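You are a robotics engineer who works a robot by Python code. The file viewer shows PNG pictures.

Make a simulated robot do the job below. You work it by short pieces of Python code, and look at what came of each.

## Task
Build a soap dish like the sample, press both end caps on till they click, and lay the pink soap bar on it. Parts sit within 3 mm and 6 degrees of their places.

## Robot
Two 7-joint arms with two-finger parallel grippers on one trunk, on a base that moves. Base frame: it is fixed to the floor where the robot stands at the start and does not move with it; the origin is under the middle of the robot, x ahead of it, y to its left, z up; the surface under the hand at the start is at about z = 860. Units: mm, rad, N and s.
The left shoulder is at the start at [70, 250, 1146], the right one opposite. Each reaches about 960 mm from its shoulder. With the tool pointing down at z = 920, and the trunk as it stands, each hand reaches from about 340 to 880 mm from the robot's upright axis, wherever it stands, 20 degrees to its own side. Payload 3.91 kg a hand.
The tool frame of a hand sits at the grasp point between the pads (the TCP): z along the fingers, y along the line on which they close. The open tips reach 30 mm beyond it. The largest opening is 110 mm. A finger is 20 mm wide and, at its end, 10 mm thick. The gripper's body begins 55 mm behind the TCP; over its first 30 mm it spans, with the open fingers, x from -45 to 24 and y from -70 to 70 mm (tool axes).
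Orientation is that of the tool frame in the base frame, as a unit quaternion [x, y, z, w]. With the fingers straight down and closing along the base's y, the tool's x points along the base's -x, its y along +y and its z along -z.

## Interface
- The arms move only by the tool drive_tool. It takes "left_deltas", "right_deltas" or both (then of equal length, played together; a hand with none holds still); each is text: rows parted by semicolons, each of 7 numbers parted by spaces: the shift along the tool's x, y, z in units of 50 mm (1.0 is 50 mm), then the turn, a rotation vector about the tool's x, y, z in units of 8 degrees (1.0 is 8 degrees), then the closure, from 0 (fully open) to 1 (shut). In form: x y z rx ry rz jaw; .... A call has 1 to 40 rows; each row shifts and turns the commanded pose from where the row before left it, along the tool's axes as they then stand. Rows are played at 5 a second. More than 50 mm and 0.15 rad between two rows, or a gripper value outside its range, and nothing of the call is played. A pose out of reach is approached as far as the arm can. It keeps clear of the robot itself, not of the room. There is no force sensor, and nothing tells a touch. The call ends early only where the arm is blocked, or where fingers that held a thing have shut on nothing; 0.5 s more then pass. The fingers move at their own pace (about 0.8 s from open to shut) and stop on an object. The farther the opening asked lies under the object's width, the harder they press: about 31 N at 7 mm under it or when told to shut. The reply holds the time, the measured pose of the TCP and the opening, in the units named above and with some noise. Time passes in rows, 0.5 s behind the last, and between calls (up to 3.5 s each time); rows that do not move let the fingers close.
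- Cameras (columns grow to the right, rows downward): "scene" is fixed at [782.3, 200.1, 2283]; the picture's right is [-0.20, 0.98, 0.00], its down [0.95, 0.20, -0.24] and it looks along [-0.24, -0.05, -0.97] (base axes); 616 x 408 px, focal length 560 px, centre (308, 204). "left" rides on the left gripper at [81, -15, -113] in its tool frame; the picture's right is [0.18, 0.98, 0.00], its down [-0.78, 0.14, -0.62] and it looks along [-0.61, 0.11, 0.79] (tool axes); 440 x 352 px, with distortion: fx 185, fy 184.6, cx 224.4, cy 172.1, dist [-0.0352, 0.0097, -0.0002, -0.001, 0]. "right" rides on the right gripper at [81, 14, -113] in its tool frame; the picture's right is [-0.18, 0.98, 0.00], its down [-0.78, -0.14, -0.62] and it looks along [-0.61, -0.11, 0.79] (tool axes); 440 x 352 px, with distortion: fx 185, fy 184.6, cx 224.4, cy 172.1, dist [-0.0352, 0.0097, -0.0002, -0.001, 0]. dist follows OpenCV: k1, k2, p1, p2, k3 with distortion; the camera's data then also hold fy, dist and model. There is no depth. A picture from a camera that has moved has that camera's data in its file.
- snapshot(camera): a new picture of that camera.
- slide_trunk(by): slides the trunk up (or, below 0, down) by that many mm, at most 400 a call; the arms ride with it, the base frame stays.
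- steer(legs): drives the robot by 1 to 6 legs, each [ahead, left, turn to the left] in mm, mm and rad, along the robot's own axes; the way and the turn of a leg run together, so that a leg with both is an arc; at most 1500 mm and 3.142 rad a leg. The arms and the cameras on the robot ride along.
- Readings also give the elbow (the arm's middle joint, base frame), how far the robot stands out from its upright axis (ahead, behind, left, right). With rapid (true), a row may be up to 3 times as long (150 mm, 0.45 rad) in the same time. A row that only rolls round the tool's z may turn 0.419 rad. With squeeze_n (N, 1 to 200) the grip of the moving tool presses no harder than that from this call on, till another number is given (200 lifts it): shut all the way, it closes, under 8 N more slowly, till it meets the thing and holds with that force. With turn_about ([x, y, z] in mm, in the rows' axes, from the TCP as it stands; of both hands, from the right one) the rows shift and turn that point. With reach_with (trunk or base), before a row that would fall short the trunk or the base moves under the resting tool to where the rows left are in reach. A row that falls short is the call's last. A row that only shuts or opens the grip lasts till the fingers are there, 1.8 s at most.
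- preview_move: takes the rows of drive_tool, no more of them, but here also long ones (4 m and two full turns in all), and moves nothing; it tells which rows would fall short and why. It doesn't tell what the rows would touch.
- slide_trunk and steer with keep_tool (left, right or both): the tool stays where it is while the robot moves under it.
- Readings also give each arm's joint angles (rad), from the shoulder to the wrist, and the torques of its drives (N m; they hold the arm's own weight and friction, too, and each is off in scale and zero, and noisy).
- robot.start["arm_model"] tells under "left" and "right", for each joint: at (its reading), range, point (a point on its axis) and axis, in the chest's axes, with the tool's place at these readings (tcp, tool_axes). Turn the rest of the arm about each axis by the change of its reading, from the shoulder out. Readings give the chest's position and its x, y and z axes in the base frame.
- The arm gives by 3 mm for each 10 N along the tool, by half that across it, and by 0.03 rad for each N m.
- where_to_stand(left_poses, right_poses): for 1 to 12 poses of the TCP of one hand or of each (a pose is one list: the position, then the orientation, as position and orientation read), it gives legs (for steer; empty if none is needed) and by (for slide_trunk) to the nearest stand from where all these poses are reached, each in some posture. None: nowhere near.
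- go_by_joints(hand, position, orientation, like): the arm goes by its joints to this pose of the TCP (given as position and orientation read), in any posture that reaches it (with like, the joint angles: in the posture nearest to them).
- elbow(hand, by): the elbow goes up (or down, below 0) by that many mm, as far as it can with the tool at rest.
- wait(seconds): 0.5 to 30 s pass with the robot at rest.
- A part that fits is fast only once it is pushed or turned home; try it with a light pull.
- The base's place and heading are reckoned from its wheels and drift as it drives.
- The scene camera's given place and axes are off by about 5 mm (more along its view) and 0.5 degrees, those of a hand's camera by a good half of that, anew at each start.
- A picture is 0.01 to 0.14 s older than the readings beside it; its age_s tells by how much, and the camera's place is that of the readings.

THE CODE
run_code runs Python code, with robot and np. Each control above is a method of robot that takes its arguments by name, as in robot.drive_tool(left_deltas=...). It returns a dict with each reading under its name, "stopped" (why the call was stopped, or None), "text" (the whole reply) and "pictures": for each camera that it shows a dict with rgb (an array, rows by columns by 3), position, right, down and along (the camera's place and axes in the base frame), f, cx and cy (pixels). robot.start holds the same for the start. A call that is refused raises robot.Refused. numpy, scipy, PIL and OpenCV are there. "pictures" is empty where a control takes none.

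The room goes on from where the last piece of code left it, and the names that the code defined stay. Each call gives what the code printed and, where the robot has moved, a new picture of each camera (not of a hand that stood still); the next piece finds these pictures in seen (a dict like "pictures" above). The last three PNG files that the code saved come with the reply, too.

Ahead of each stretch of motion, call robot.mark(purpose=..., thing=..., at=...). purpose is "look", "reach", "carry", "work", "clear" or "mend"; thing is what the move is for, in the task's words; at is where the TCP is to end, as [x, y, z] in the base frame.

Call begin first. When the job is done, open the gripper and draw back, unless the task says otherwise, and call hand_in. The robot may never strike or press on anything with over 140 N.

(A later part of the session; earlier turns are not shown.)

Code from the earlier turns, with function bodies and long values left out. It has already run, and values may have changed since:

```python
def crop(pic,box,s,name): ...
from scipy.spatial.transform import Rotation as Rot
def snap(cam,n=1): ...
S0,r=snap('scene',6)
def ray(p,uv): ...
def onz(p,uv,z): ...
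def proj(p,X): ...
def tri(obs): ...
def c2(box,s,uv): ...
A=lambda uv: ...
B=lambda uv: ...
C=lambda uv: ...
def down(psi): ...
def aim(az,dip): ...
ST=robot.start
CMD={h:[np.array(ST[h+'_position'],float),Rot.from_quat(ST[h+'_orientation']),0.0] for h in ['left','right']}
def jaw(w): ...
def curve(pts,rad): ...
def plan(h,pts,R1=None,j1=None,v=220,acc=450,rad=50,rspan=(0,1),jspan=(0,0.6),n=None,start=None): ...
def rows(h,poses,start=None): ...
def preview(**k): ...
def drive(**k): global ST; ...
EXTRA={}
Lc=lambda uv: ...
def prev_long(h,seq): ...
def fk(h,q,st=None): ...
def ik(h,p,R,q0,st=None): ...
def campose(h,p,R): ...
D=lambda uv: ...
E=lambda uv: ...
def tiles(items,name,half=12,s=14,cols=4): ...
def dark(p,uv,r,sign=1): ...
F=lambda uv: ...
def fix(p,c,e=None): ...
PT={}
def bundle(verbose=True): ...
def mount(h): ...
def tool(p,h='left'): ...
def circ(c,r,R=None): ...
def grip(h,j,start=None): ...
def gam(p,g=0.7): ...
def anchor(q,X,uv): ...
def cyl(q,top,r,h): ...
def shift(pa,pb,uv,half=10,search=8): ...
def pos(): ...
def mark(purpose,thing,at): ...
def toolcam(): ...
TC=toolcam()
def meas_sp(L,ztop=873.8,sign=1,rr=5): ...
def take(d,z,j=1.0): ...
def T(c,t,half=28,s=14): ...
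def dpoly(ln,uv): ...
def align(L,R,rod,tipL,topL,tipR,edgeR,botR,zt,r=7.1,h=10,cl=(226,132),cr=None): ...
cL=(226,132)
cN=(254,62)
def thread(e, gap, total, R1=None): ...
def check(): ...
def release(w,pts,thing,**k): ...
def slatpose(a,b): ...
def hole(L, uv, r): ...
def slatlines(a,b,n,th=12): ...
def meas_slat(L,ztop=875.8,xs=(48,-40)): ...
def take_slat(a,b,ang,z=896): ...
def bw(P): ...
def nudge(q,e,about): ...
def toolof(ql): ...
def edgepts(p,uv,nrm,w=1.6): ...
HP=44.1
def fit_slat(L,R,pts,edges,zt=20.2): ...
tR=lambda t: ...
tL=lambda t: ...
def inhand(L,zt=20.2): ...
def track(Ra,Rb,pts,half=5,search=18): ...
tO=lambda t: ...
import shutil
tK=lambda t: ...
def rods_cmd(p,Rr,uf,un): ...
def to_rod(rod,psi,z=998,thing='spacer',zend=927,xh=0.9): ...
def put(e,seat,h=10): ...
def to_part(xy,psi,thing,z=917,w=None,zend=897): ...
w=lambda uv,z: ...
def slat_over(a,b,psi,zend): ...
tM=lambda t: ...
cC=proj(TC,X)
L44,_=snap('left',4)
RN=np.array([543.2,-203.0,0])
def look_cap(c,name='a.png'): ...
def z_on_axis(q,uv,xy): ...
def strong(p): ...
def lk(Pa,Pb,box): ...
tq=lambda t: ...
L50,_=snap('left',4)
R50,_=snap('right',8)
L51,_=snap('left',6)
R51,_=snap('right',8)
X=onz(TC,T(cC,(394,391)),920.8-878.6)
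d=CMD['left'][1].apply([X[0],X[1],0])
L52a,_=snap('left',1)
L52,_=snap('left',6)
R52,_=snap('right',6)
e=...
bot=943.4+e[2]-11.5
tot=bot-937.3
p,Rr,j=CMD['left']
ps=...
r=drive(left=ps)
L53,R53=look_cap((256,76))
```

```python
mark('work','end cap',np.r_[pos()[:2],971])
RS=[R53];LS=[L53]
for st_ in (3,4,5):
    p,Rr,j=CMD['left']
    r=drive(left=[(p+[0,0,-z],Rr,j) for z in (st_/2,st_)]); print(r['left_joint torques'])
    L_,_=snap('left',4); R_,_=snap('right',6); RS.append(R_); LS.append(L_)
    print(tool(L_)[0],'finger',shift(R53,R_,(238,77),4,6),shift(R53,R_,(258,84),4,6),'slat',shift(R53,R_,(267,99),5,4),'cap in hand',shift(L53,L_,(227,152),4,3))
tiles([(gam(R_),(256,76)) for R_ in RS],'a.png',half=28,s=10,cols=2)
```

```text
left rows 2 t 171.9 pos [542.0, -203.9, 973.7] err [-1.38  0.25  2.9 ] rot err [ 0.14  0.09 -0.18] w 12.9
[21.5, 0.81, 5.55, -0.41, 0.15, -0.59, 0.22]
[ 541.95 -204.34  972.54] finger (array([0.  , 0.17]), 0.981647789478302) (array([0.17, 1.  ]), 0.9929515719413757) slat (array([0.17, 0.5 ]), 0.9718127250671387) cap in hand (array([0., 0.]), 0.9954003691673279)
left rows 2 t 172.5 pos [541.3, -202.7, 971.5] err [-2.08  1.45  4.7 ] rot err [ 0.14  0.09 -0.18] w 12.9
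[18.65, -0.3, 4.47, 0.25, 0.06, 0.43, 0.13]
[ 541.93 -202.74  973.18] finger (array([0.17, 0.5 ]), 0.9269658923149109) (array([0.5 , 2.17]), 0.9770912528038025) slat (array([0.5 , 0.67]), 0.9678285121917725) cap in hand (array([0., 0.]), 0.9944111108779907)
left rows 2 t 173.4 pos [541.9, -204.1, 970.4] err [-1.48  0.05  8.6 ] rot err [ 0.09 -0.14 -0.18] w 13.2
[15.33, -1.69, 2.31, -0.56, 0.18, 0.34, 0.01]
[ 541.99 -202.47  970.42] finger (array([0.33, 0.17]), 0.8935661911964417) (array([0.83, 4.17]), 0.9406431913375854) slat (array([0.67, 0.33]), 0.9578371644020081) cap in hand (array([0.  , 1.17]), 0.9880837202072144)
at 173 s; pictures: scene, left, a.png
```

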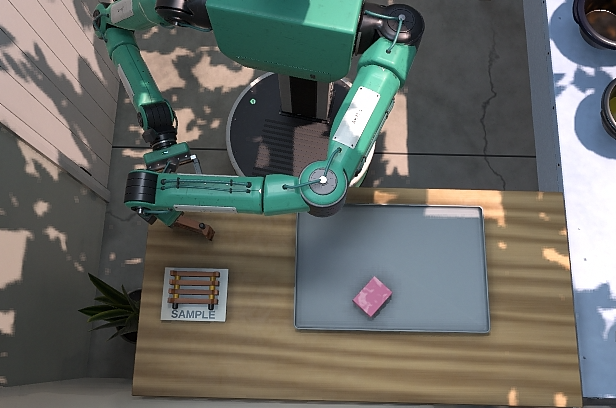

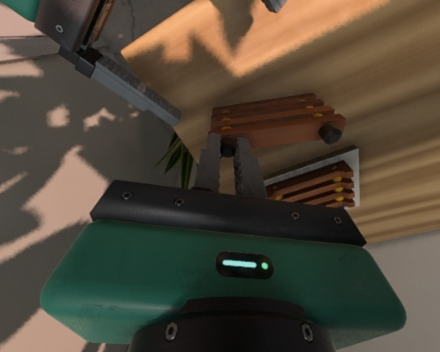

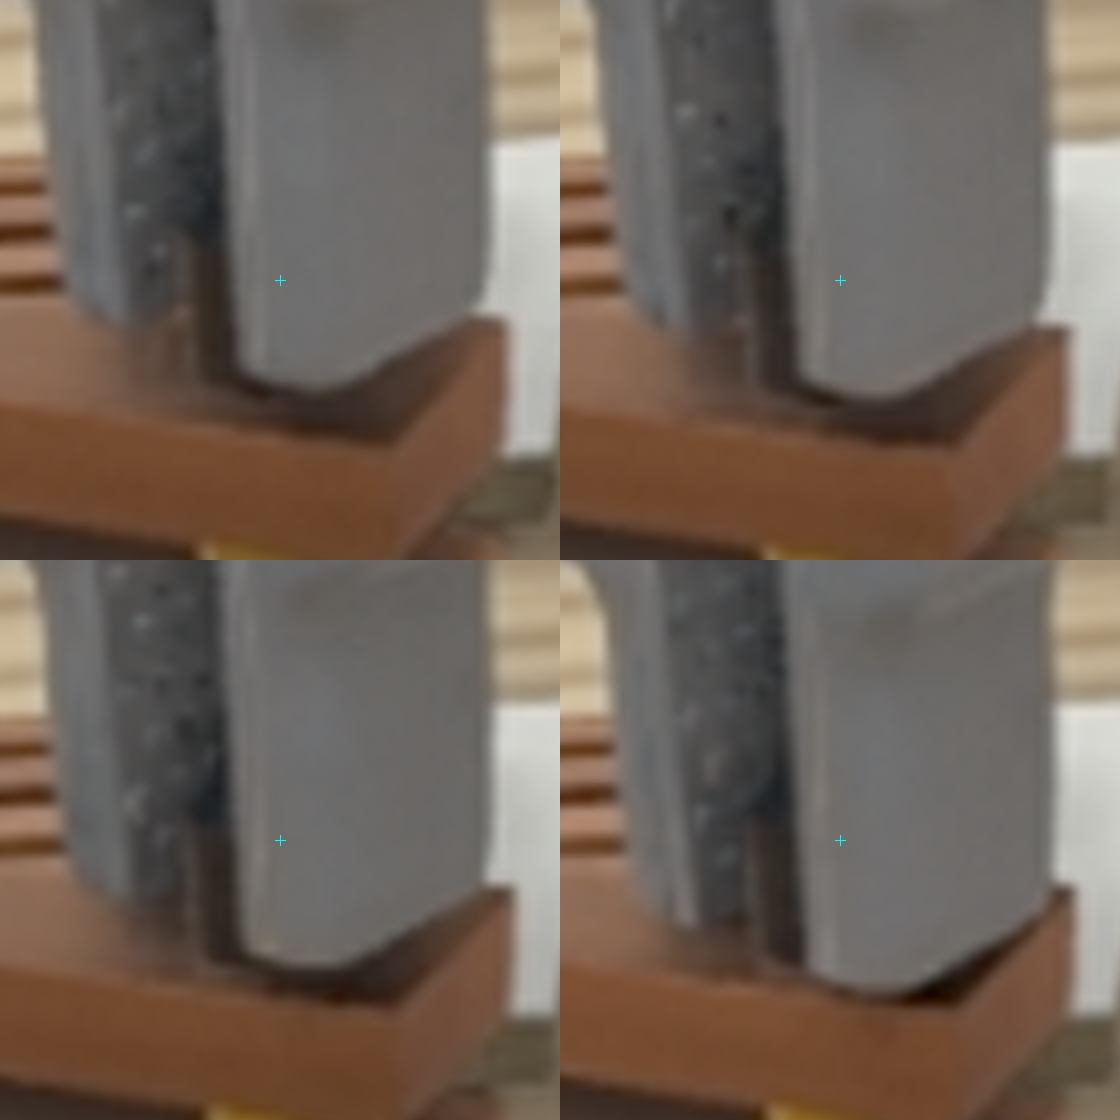

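```python
p,Rr,j=CMD['left']
r=drive(left=[(p+[0,0,z],Rr,j) for z in (4,8.5,11.5,13)]); print(r['left_joint torques'])
L55,_=snap('left',4); R55,_=snap('right',6)
print('slat',shift(RS[-1],R55,(267,99),5,8),'base',shift(RS[-1],R55,(193,131),5),'near',shift(RS[-1],R55,(266,152),5),'cap in hand',shift(LS[-1],L55,(227,152),4,3),'stack in hand',shift(LS[-1],L55,(226,122),8,4))
tiles([(gam(RS[-1]),(222,100)),(gam(R55),(222,100))],'a.png',half=66,s=6)
```

```text
left rows 4 t 174.4 pos [541.3, -203.7, 973.2] err [-2.08  0.45 -1.6 ] rot err [ 0.05  0.22 -0.29] w 13.1
[25.49, 0.52, 8.13, -0.7, 0.06, -0.13, 0.16]
slat (array([-0.83, -3.  ]), 0.9100376963615417) base (array([-0.83, -1.33]), 0.9745107293128967) near (array([ 0.  , -1.33]), 0.8592420220375061) cap in hand (array([0., 0.]), 0.9582496881484985) stack in hand (array([0., 0.]), 0.9663565158843994)
at 174 s; pictures: scene, left, a.png
```

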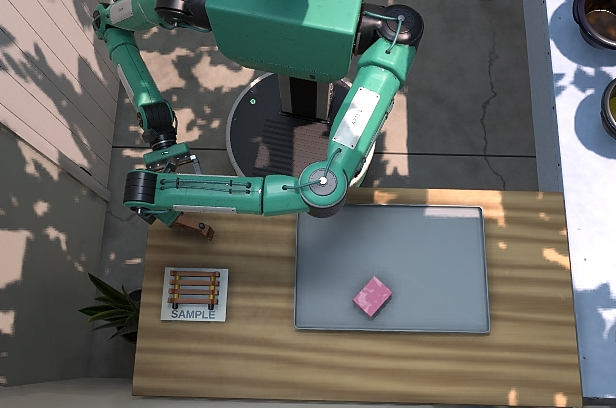

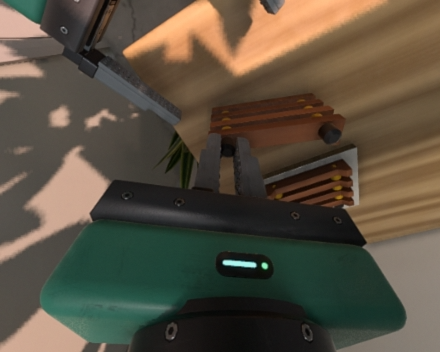

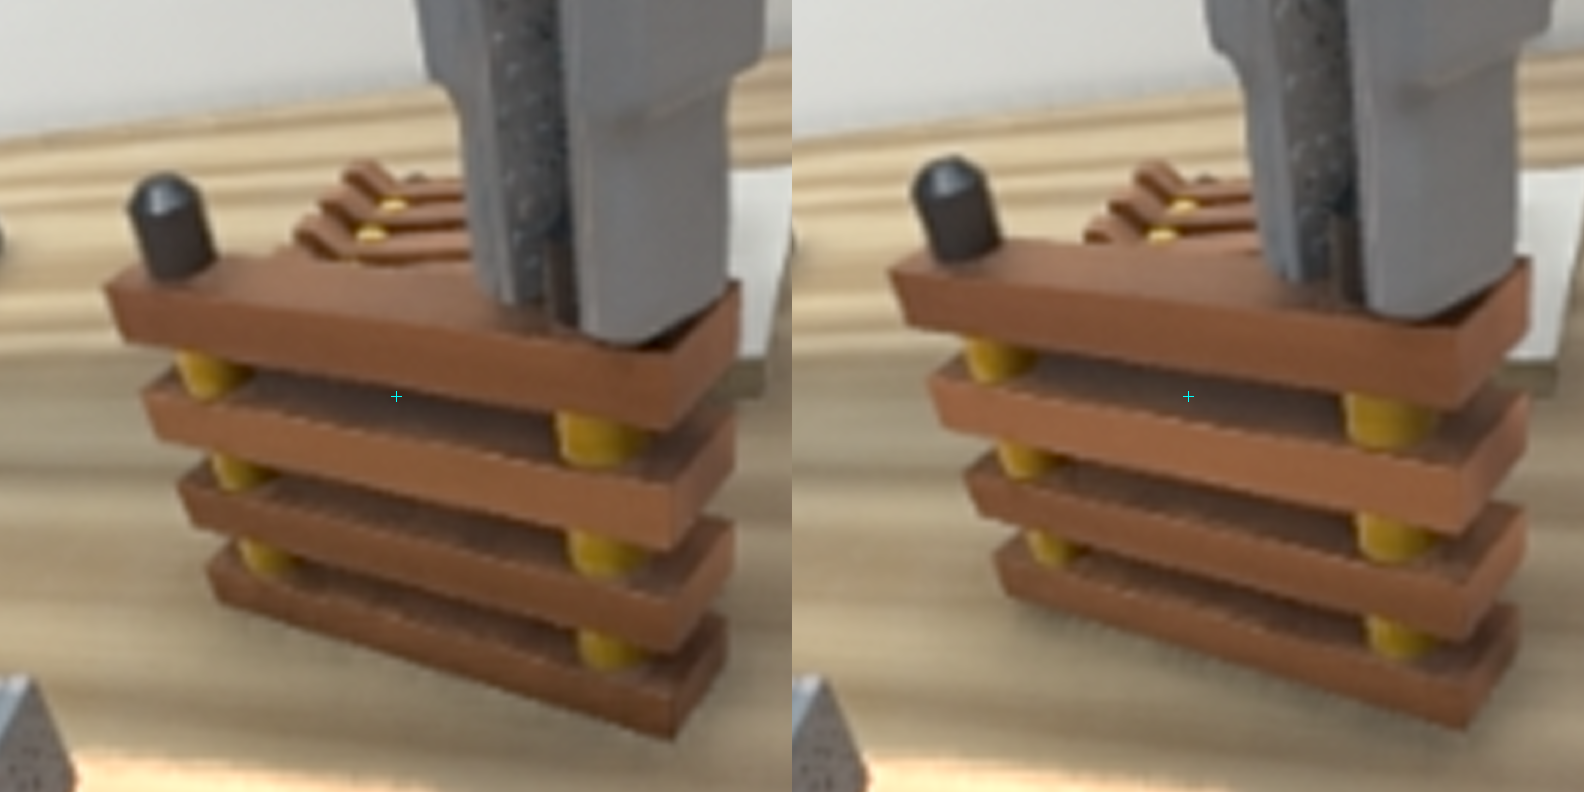

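```python
ZT=857.2
def tip_pose(c,al,beta,phi,back=0,a_t=None,h_t=-3.5):
    # phi: how far the dish is tipped (deg); hand grips both caps from the side of the raised ends
    v=np.array([np.cos(np.radians(al)),np.sin(np.radians(al)),0]); w_=np.array([0,0,1.]); u=np.cross(w_,v)
    if a_t is None: a_t=1.8+10*np.sin(np.radians(beta))
    Rr=Rot.from_rotvec(u*np.radians(beta))*down(al)
    tip=np.r_[c[:2],935.2+a_t]+h_t*v; tcp=tip-Rr.apply([0,0,30+back])
    piv=np.r_[c[:2],ZT]-9*v; Q=Rot.from_rotvec(-u*np.radians(phi))
    return piv+Q.apply(tcp-piv),Q*Rr
q0=np.array(ST['left_joint angles'])
for c,al,beta in [((545,10),11,50),((545,10),11,60),((530,20),25,55),((530,20),25,60),((530,25),35,60),((520,-20),11,55),((530,-10),25,60)]:
    seq=[(np.r_[c,1010],down(al)),tip_pose(c,al,beta,0,25)]+[tip_pose(c,al,beta,ph) for ph in (0,15,30,45,60,75,90)]+[tip_pose(c,al,beta,90,60)]
    print(c,al,beta,prev_long('left',seq)[:230])
    for k in (1,2,8): print('    ',*[np.round(x,2) for x in ik('left',seq[k][0],seq[k][1],q0)])
qs=fix(S0,'scene'); print([onz(qs,A(uv),867) for uv in [(203,578),(708,592),(683,1010),(166,997)]],[onz(qs,uv,858) for uv in [(153,182),(300,185.5)]])
```

```text
(545, 10) 11 50 every row is in reach
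     [ 1.61  0.19 -1.78  1.05  2.46 -1.86  1.08] 0.03 0.15 [ 466.39  303.54 1159.15]
     [ 1.57  0.22 -1.76  1.13  2.43 -1.81  1.12] 0.03 0.19 [ 464.66  315.17 1146.69]
     [ 1.69  0.08 -2.02  2.19  0.91 -1.64  2.4 ] 0.01 0.32 [ 468.35  260.71 1189.31]
(545, 10) 11 60 every row is in reach
     [ 1.55  0.14 -1.79  0.89  2.57 -1.99  1.05] 0.06 0.02 [ 468.9   281.78 1135.95]
     [ 1.52  0.18 -1.76  1.    2.54 -1.93  1.1 ] 0.05 0.08 [ 466.62  298.22 1125.73]
     [ 1.68  0.17 -1.94  2.16  1.04 -1.54  2.27] 0.01 0.35 [ 466.26  293.85 1183.81]
(530, 20) 25 55 every row is in reach
     [ 1.47  0.36 -1.56  1.21  2.42 -1.77  1.35] 0.02 0.24 [ 449.92  367.36 1110.32]
     [ 1.43  0.37 -1.54  1.28  2.39 -1.72  1.39] 0.02 0.28 [ 446.39  372.68 1095.57]
     [ 1.72  0.01 -1.99  2.08  1.15 -1.64  2.56] 0.02 0.37 [ 466.84  230.11 1201.79]
(530, 20) 25 60 every row is in reach
     [ 1.43  0.34 -1.54  1.15  2.47 -1.81  1.34] 0.03 0.19 [ 450.16  361.44 1096.75]
     [ 1.39  0.36 -1.51  1.23  2.44 -1.77  1.38] 0.02 0.24 [ 445.85  367.84 1082.1 ]
     [ 1.71  0.06 -1.95  2.08  1.19 -1.59  2.51] 0.01 0.42 [ 467.66  249.48 1197.73]
(530, 25) 35 60 every row is in reach
     [ 1.33  0.44 -1.38  1.27  2.39 -1.71  1.51] 0.02 0.29 [ 431.05  398.54 1065.57]
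     [ 1.29  0.44 -1.35  1.33  2.35 -1.67  1.54] 0.01 0.33 [ 426.8   399.68 1050.62]
     [ 1.72  0.   -1.95  1.98  1.28 -1.61  2.61] 0.02 0.39 [ 466.72  228.11 1202.04]
(520, -20) 11 55 every row is in reach
     [ 1.55  0.16 -1.72  1.06  2.49 -1.87  1.16] 0.04 0.14 [ 468.1   290.24 1138.04]
     [ 1.52  0.19 -1.69  1.14  2.46 -1.82  1.2 ] 0.03 0.19 [ 466.14  301.38 1124.98]
     [ 1.7   0.01 -1.97  2.16  1.02 -1.61  2.42] 0.01 0.35 [ 468.23  232.93 1191.07]
(530, -10) 25 60 every row is in reach
     [ 1.42  0.28 -1.51  1.11  2.45 -1.8   1.37] 0.03 0.2 [ 455.7   337.79 1090.67]
     [ 1.38  0.3  -1.49  1.19  2.42 -1.76  1.41] 0.02 0.25 [ 451.71  343.77 1075.93]
     [ 1.71 -0.02 -1.94  2.01  1.21 -1.59  2.5 ] 0.01 0.39 [ 467.2   220.83 1195.15]
[array([ 662.33, -197.27,  867.  ]), array([632.86, -40.51, 867.  ]), array([759.62, -16.16, 867.  ]), array([ 789.62, -172.86,  867.  ])] [array([ 451.78, -292.26,  858.  ]), array([379.08,  88.94, 858.  ])]
at 174 s; pictures: scene
```

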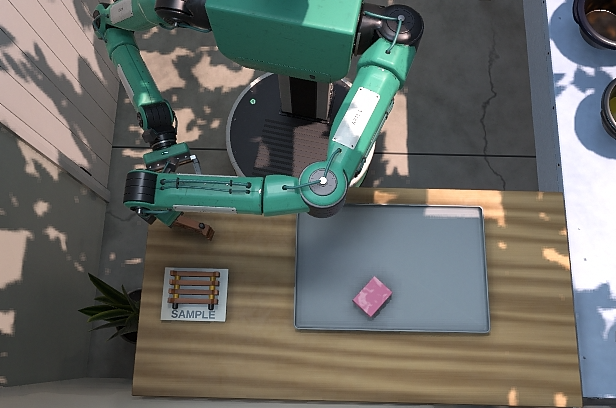

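```python
AL=11.; CC=np.array([532.,5,0]); uu=np.array([-np.sin(np.radians(AL)),np.cos(np.radians(AL)),0])
psi=-25+(AL+6.3); tg=np.r_[(CC-HP*uu-down(psi).apply([0.9,0,0]))[:2],970.9]; print(tg)
mark('carry','soap dish',tg)
ps=plan('left',[pos()+[0,0,10],tg+[0,0,14],tg],down(psi),rad=[12,14],v=110,acc=120,rspan=(0.05,0.9))
t=preview(left=ps); assert 'every' in t,t
r=drive(left=ps); print(r['left_joint torques'])
L56,_=snap('left',5); R56,_=snap('right',6)
print(shift(L55,L56,(328,133),9,8))
tiles([(gam(L56),(270,130)),(gam(R56),(130,100))],'a.png',half=70,s=6)
```

```text
[541.31 -38.41 970.9 ]
left rows 13 t 177.3 pos [540.6, -37.8, 970.2] err [-0.71  0.61 -0.7 ] rot err [0.35 0.09 0.02] w 13.1
[26.01, -0.4, 7.87, -0.52, -0.02, -0.01, 0.25]
(array([ 0.33, -0.17]), 0.9648699760437012)
at 177 s; pictures: scene, left, a.png
```

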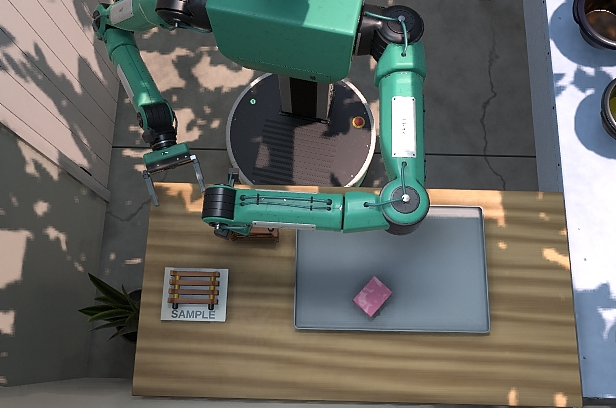

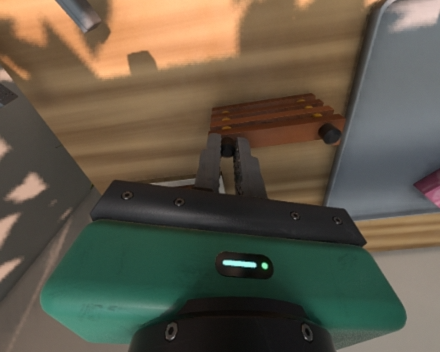

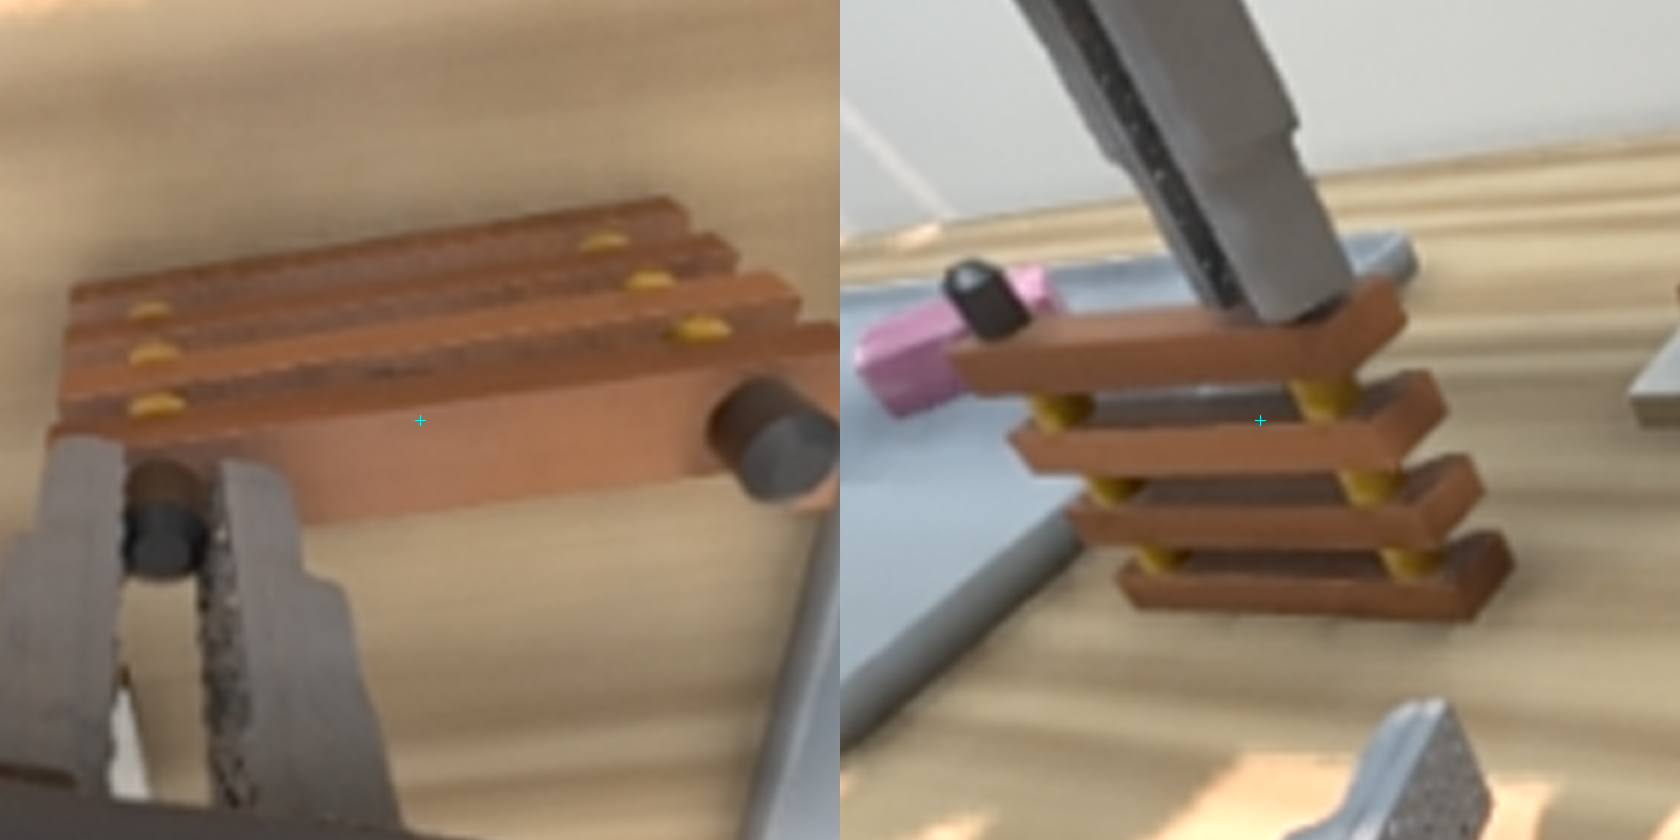

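```python
BETA=55
pg,Rg=tip_pose(CC,AL,BETA,0,22)
vv=np.array([np.cos(np.radians(AL)),np.sin(np.radians(AL)),0])
st0=(pos()+[0,0,26],CMD['left'][1],jaw(32))
ps=plan('left',[(st0[0]+pg)/2+[2,0,14],pg],Rg,0.0,start=st0,rad=40,jspan=(0.05,0.7))
for p,Rr,j in ps:
    wd=(1-j)*55; cs=p+Rr.apply([[x,s*(wd+5),30] for x in(-10,10) for s in(-1,1)])-CC
    print(np.round(cs@vv).tolist(),np.round(cs@uu).tolist(),np.round(cs[:,2]).tolist())
assert min((p+Rr.apply([-10,0,30]))[2] for p,Rr,j in ps[:-3])>954
r=release(32,[pos()+[0,0,26]],'soap dish')
mark('reach','soap dish',tip_pose(CC,AL,BETA,0)[0])
t=preview(left=ps); assert 'every' in t,t
r=drive(left=ps); print(r['text'])
L57,_=snap('left',6); R57,_=snap('right',6)
tiles([(gam(L57),(228,140))],'a.png',half=85,s=6)
tiles([(gam(R57),(115,85))],'b.png',half=55,s=9)
```

```text
[2.0, 17.0, -17.0, -3.0] [-69.0, -22.0, -63.0, -16.0] [967.0, 966.0, 968.0, 968.0]
[1.0, 18.0, -18.0, -1.0] [-72.0, -12.0, -67.0, -6.0] [967.0, 966.0, 971.0, 969.0]
[3.0, 20.0, -16.0, 2.0] [-72.0, 2.0, -68.0, 6.0] [968.0, 965.0, 973.0, 971.0]
[7.0, 23.0, -11.0, 6.0] [-70.0, 18.0, -67.0, 21.0] [966.0, 963.0, 974.0, 971.0]
[12.0, 27.0, -5.0, 10.0] [-67.0, 34.0, -64.0, 37.0] [962.0, 958.0, 972.0, 968.0]
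[16.0, 27.0, 0.0, 12.0] [-66.0, 49.0, -64.0, 51.0] [957.0, 953.0, 969.0, 965.0]
[19.0, 25.0, 4.0, 11.0] [-64.0, 56.0, -62.0, 57.0] [952.0, 950.0, 967.0, 964.0]
[20.0, 23.0, 7.0, 10.0] [-61.0, 59.0, -60.0, 60.0] [950.0, 949.0, 965.0, 964.0]
[20.0, 20.0, 9.0, 9.0] [-60.0, 60.0, -60.0, 60.0] [950.0, 950.0, 966.0, 966.0]
left rows 4 t 178.7 pos [539.4, -38.0, 995.6] err [-1.91  0.41 -1.3 ] rot err [ 0.47  0.2  -0.1 ] w 31.9
left rows 9 t 181.0 pos [569.3, 13.9, 975.1] err [-1.08  1.44  0.08] rot err [-0.02 -0.07 -0.11] w 109.9
time_s: 181.0
left_position: [569.3, 13.9, 975.1]
left_orientation: [-0.084, 0.883, -0.044, -0.459]
left_gripper_width: 109.9
left_joint angles: [1.466, 0.206, -1.543, 1.073, 2.354, -1.953, 1.218]
left_joint torques: [28.55, 0.4, 7.07, 1.34, 0.84, -0.58, 0.09]
left_elbow: [461.5, 314.3, 1106.4]
right_position: [461.9, -209.9, 915.3]
right_orientation: [0.738, 0.197, 0.623, -0.168]
right_gripper_width: 110.1
right_joint angles: [-0.257, 0.787, -0.208, 2.431, -2.864, 0.471, 0.407]
right_joint torques: [1.62, 11.49, 7.12, 8.47, -0.08, -1.59, -0.08]
right_elbow: [17.8, -529.4, 864.9]
left joints allow a turn about the tool's z of: [4.189, -2.094]
trunk travel left (down, up): [-581.0, 359.0]
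robot x, y, heading: [0.6, 3.8, 0.0]
stands out: [785.0, 290.0, 386.0, 616.0]
chest position: [3.3, -1.7, 1145.3]
chest axes: [[1.0, 0.0, -0.0033], [0.0, 1.0, 0.001], [0.0033, -0.001, 1.0]]
at 181 s; pictures: scene, left, a.png, b.png
```

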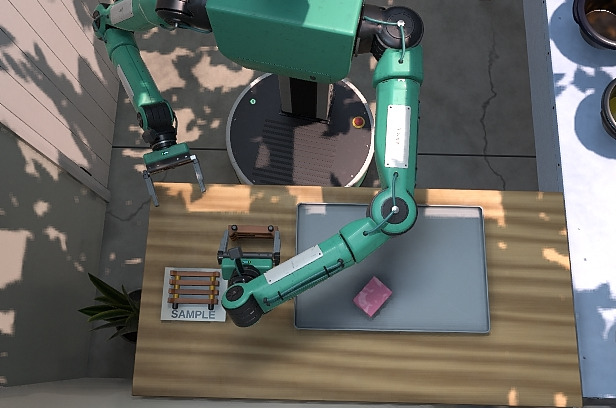

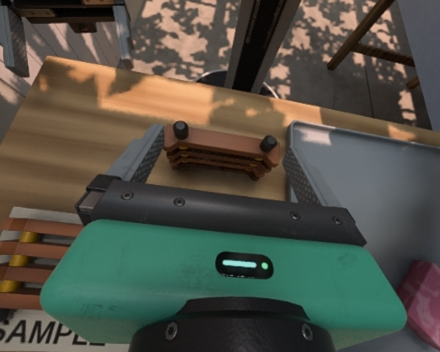

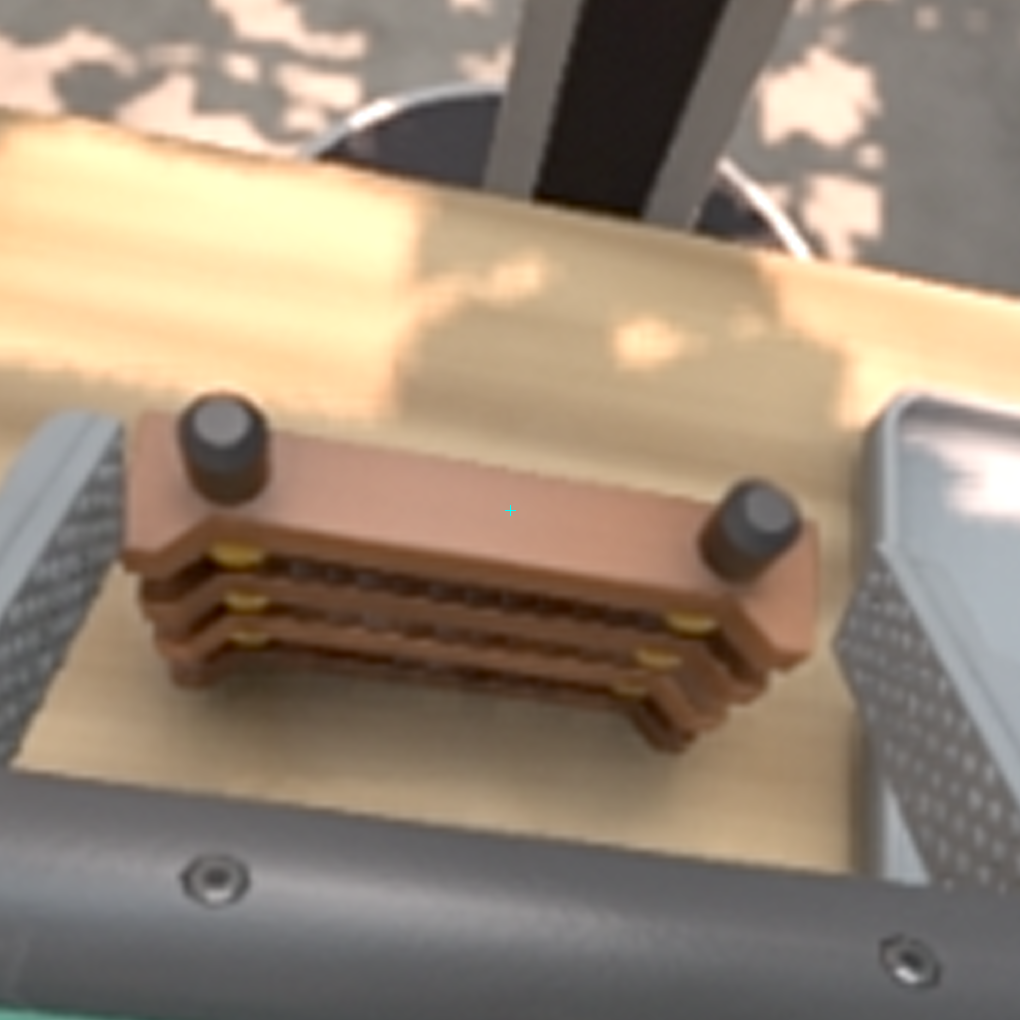

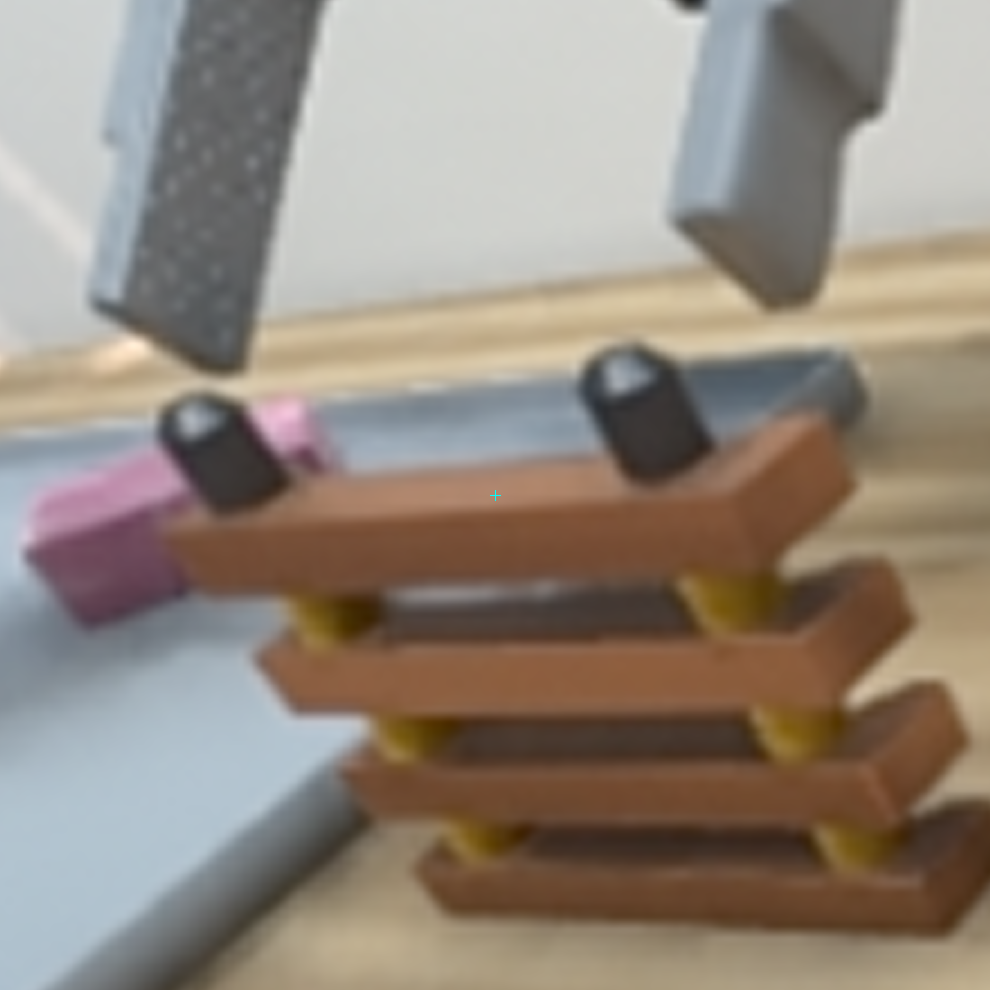

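```python
t7=lambda t:T((228,140),t,85,6)
def cmdcam():
    p,Rr,_=CMD['left']; q=dict(TC); q['position']=p+Rr.apply(TC['position'])
    for k in('right','down','along'): q[k]=Rr.apply(TC[k])
    return q
qc=cmdcam()
un=dark(L57,t7((220,423)),6,-1); uf=dark(L57,t7((767,511)),5,-1); print(un,t7((220,423)),uf,t7((767,511)))
un,uf=t7((220,423)),t7((767,511))
for z in (948,950,952):
    n_=onz(qc,un,z); f_=onz(qc,uf,z); d=f_-n_; print(z,(n_+f_)/2,np.linalg.norm(d),np.degrees(np.arctan2(d[1],d[0]))-90)
for z in (933,935,937):
    n_=onz(qc,t7((122,549)),z); f_=onz(qc,t7((815,652)),z); d=f_-n_; print(z,(n_+f_)/2-17*vv,np.linalg.norm(d),np.degrees(np.arctan2(d[1],d[0]))-90)
t8=lambda t:T((115,85),t,55,9)
qr=fix(R57,'right')
Xn=np.r_[(CC-HP*uu)[:2],950.2]; print(proj(qr,Xn),t8((624,349)))
qr=anchor(qr,Xn,t8((624,349)))
p,Rr,_=CMD['left']
ln=[proj(qr,p+Rr.apply([[10,s*55,-10],[10,s*55,30],[-10,s*55,30],[-10,s*55,-10]])) for s in(-1,1)]
tiles([(gam(R57),(115,85),*ln,*cyl(qr,Xn-[0,0,3.5],6.8,11.5),*cyl(qr,Xn+2*HP*uu-[0,0,3.5],6.8,11.5))],'b.png',half=55,s=9)
P,_=slatlines(np.r_[(CC+HP*uu)[:2],935.2],np.r_[(CC-HP*uu)[:2],935.2],[0,0,-1])
tiles([(gam(L57),(228,140),proj(qc,P),proj(qc,circ(Xn,4.2)),proj(qc,circ(Xn+2*HP*uu,4.2)),*[proj(TC,[[10,s*55,10],[10,s*55,30],[-10,s*55,30],[-10,s*55,10]]) for s in(-1,1)])],'a.png',half=75,s=7)
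```

```text
[182.86 106.2 ] [179.67 125.5 ] [272.35 117.98] [270.83 140.17]
948 [528.21   3.85 948.  ] 91.17521571002165 11.433308103244443
950 [529.35   3.86 950.  ] 90.04269199522469 11.433308103244414
952 [530.49   3.88 952.  ] 88.91016828042774 11.433308103244414
933 [528.9    4.63 933.  ] 120.96838094767114 11.321845096807237
935 [529.75   4.6  935.  ] 119.59383758093459 11.321845096807237
937 [530.6    4.57 937.  ] 118.21929421419804 11.321845096807252
[128.08  70.08] [129.33  68.78]
at 181 s; pictures: b.png, a.png
```

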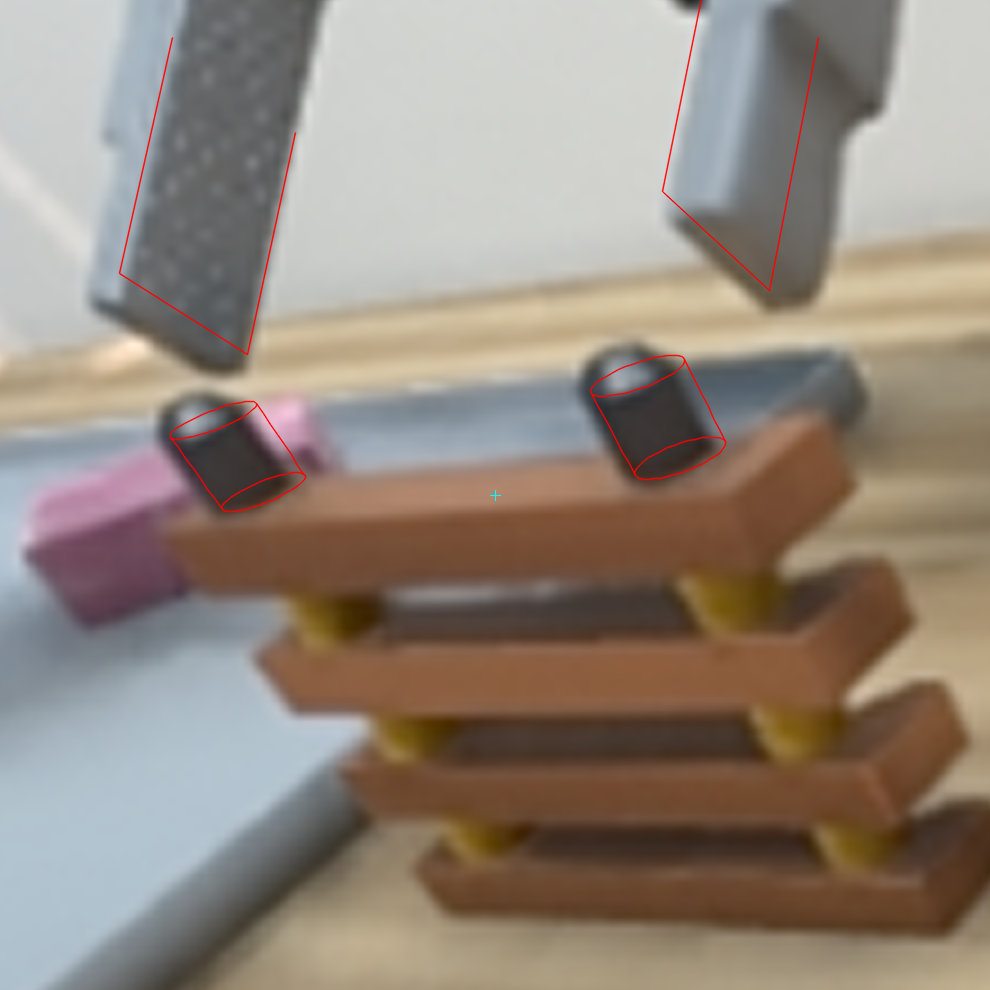

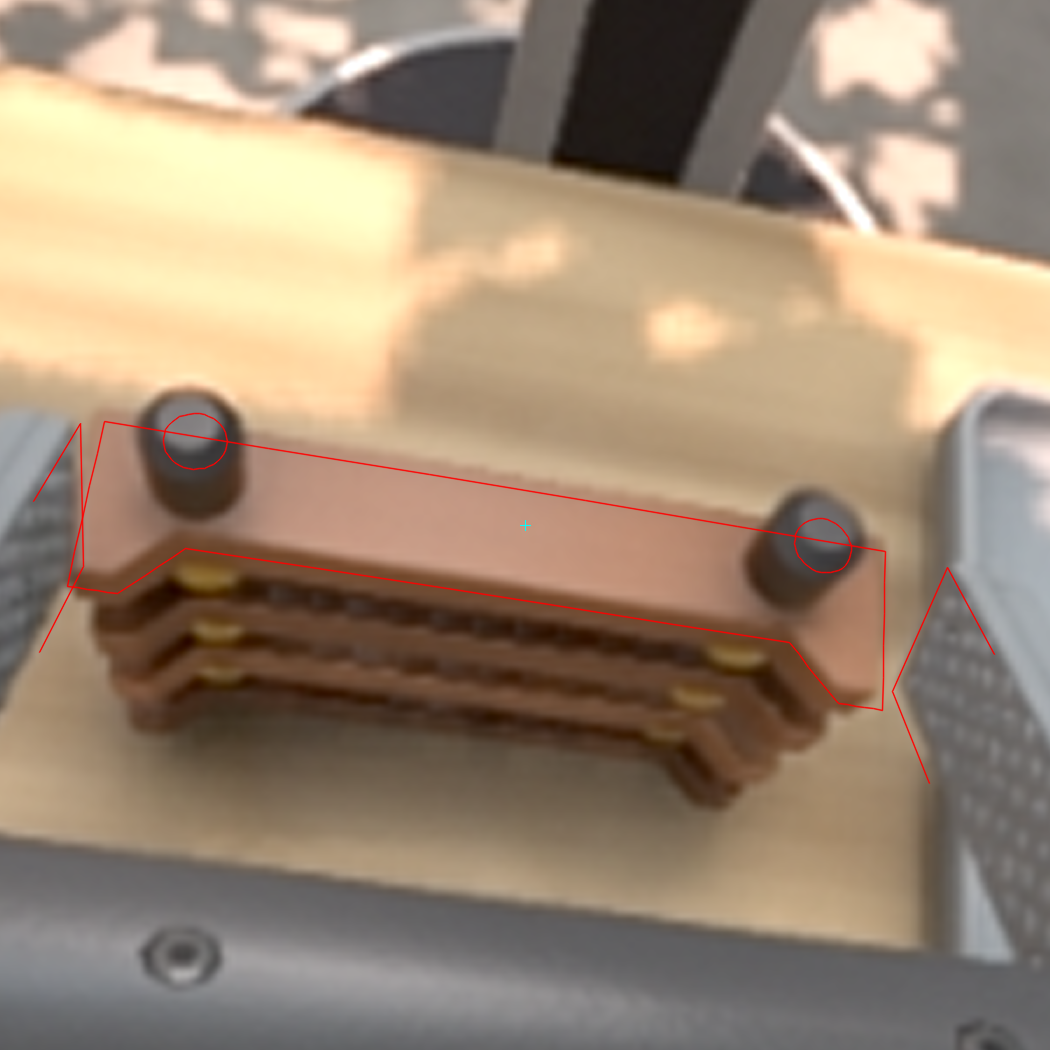

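```python
CC=np.array([530.6,4.1,0]); AL=11.4
pg,Rg=tip_pose(CC,AL,BETA,0); pg=pg+[0,0,1.6]
ps=plan('left',[pg],Rg,v=50,acc=150); ps+=grip('left',jaw(85),ps[-1])
EXTRA['squeeze_n']=22
r=drive(left=ps); print(r['left_joint torques'])
L58,_=snap('left',6); R58,_=snap('right',6)
tiles([(gam(L58),(228,140))],'a.png',half=85,s=6)
tiles([(gam(R58),(115,85))],'b.png',half=55,s=9)
```

```text
left rows 5 t 187.2 pos [549.7, 9.9, 965.8] err [-1.56  1.63  1.8 ] rot err [ 0.27  0.22 -0.16] w 101.2
[28.24, -1.19, 7.28, 1.01, 0.95, -0.46, 0.17]
at 187 s; pictures: scene, left, a.png, b.png
```

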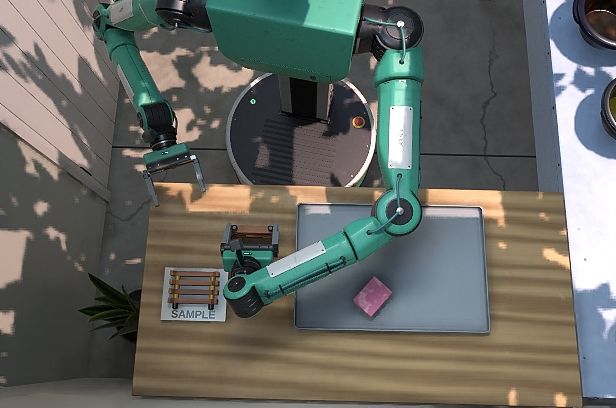

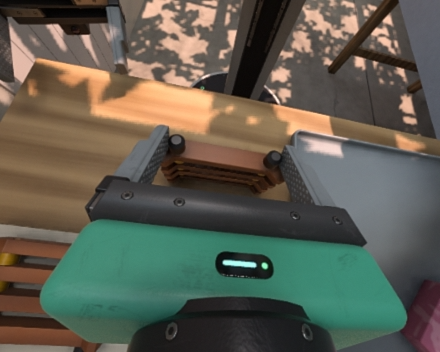

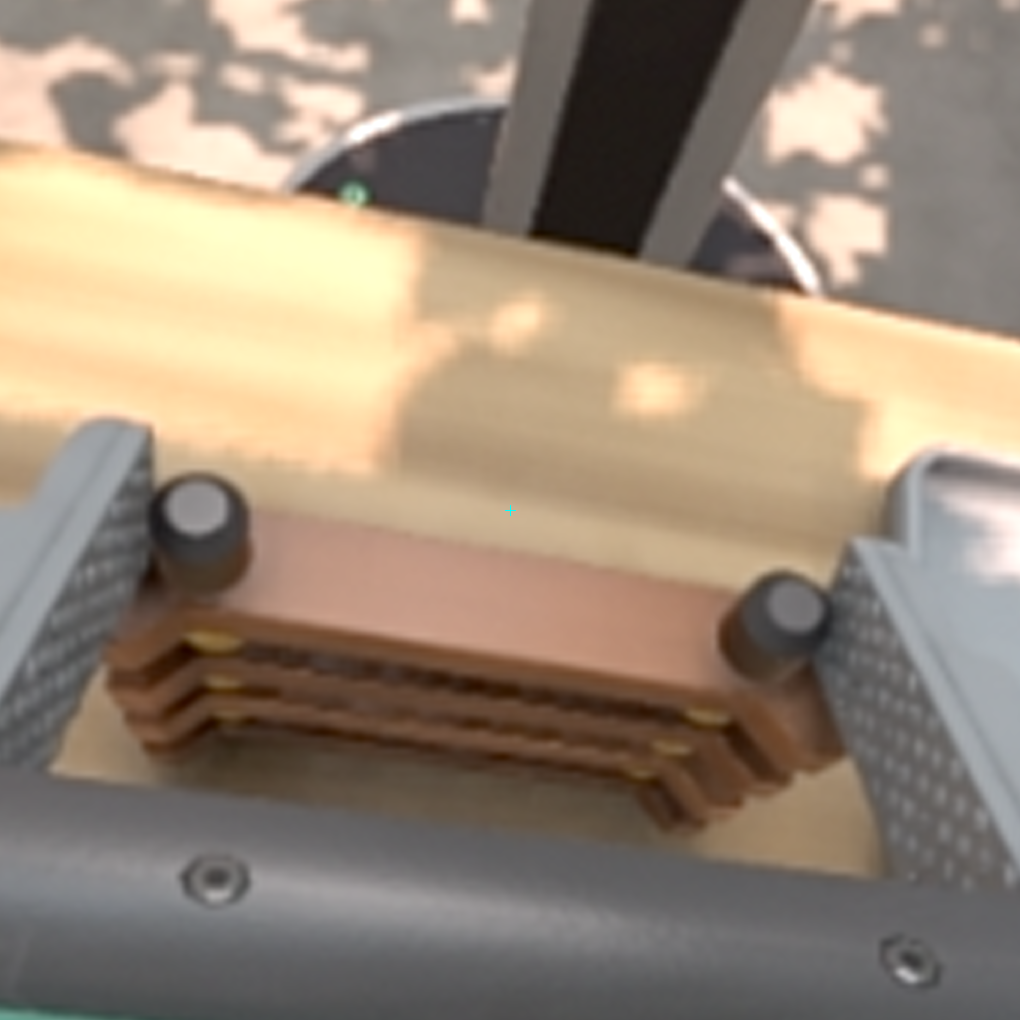

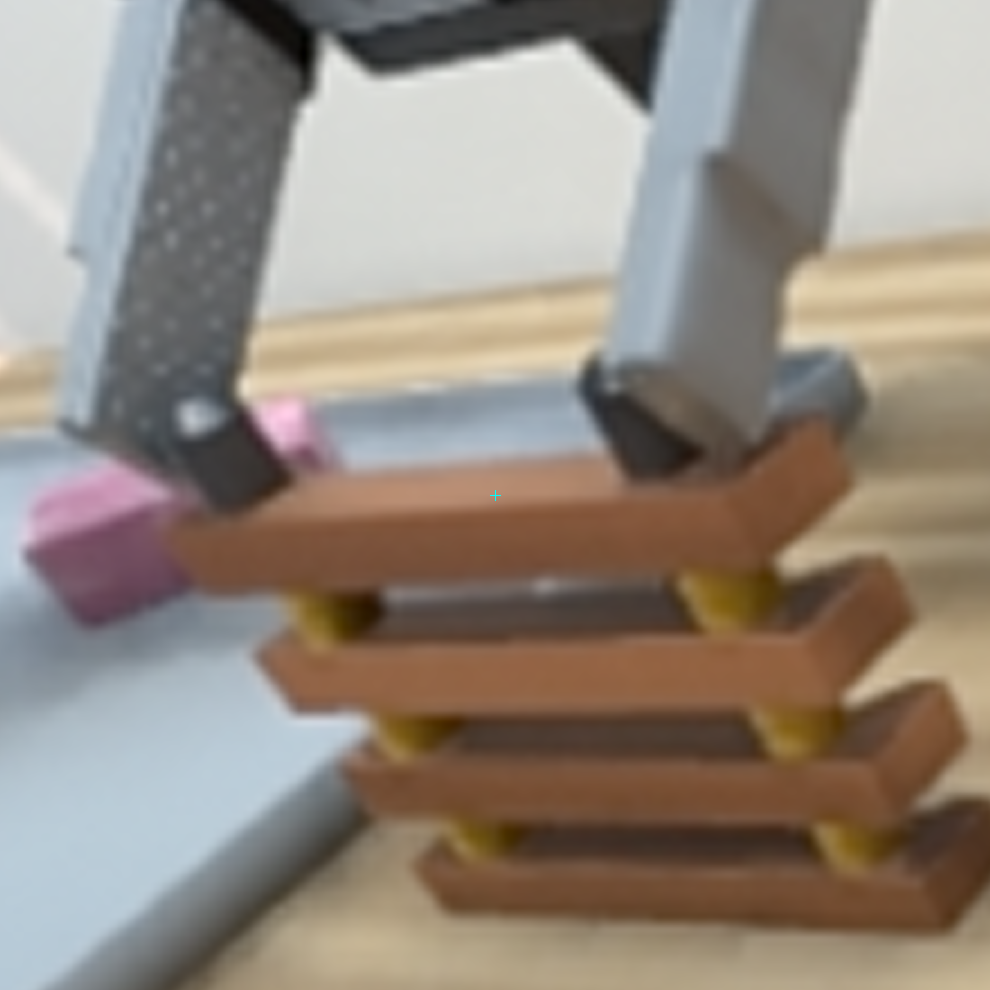

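```python
def caps_in_hand(un,uf):
    for z in np.arange(10,40,0.25):
        a=onz(TC,un,z); b=onz(TC,uf,z)
        if np.linalg.norm(a-b)>88.2: return a,b
print(caps_in_hand(t7((196,506)),t7((795,606))))
mark('work','soap dish',tip_pose(CC,AL,BETA,90)[0])
j=CMD['left'][2]; ps=[]
for ph in (1.5,5,10,16,23,30,37,44,51,58,65,71,76,80,83,84.5):
    p,Rr=tip_pose(CC,AL,BETA,ph); ps.append((p+[0,0,1.6-0.8*ph/90],Rr,j))
t=preview(left=ps); assert 'every' in t,t
r=drive(left=ps); print(r['left_joint torques'])
L59,_=snap('left',6); R59,_=snap('right',6)
tiles([(gam(L59),(228,140))],'a.png',half=85,s=6)
tiles([(gam(R59),(115,115))],'b.png',half=65,s=8)
```

```text
(array([  2.36, -44.11,  23.25]), array([ 1.57, 44.23, 23.25]))
left rows 16 t 190.9 pos [420.9, -16.5, 898.6] err [-1.05  1.31  0.53] rot err [-0.01  0.28  0.23] w 101.2
[20.25, 1.25, 6.49, -0.11, -0.53, -0.74, 0.16]
at 191 s; pictures: scene, left, a.png, b.png
```

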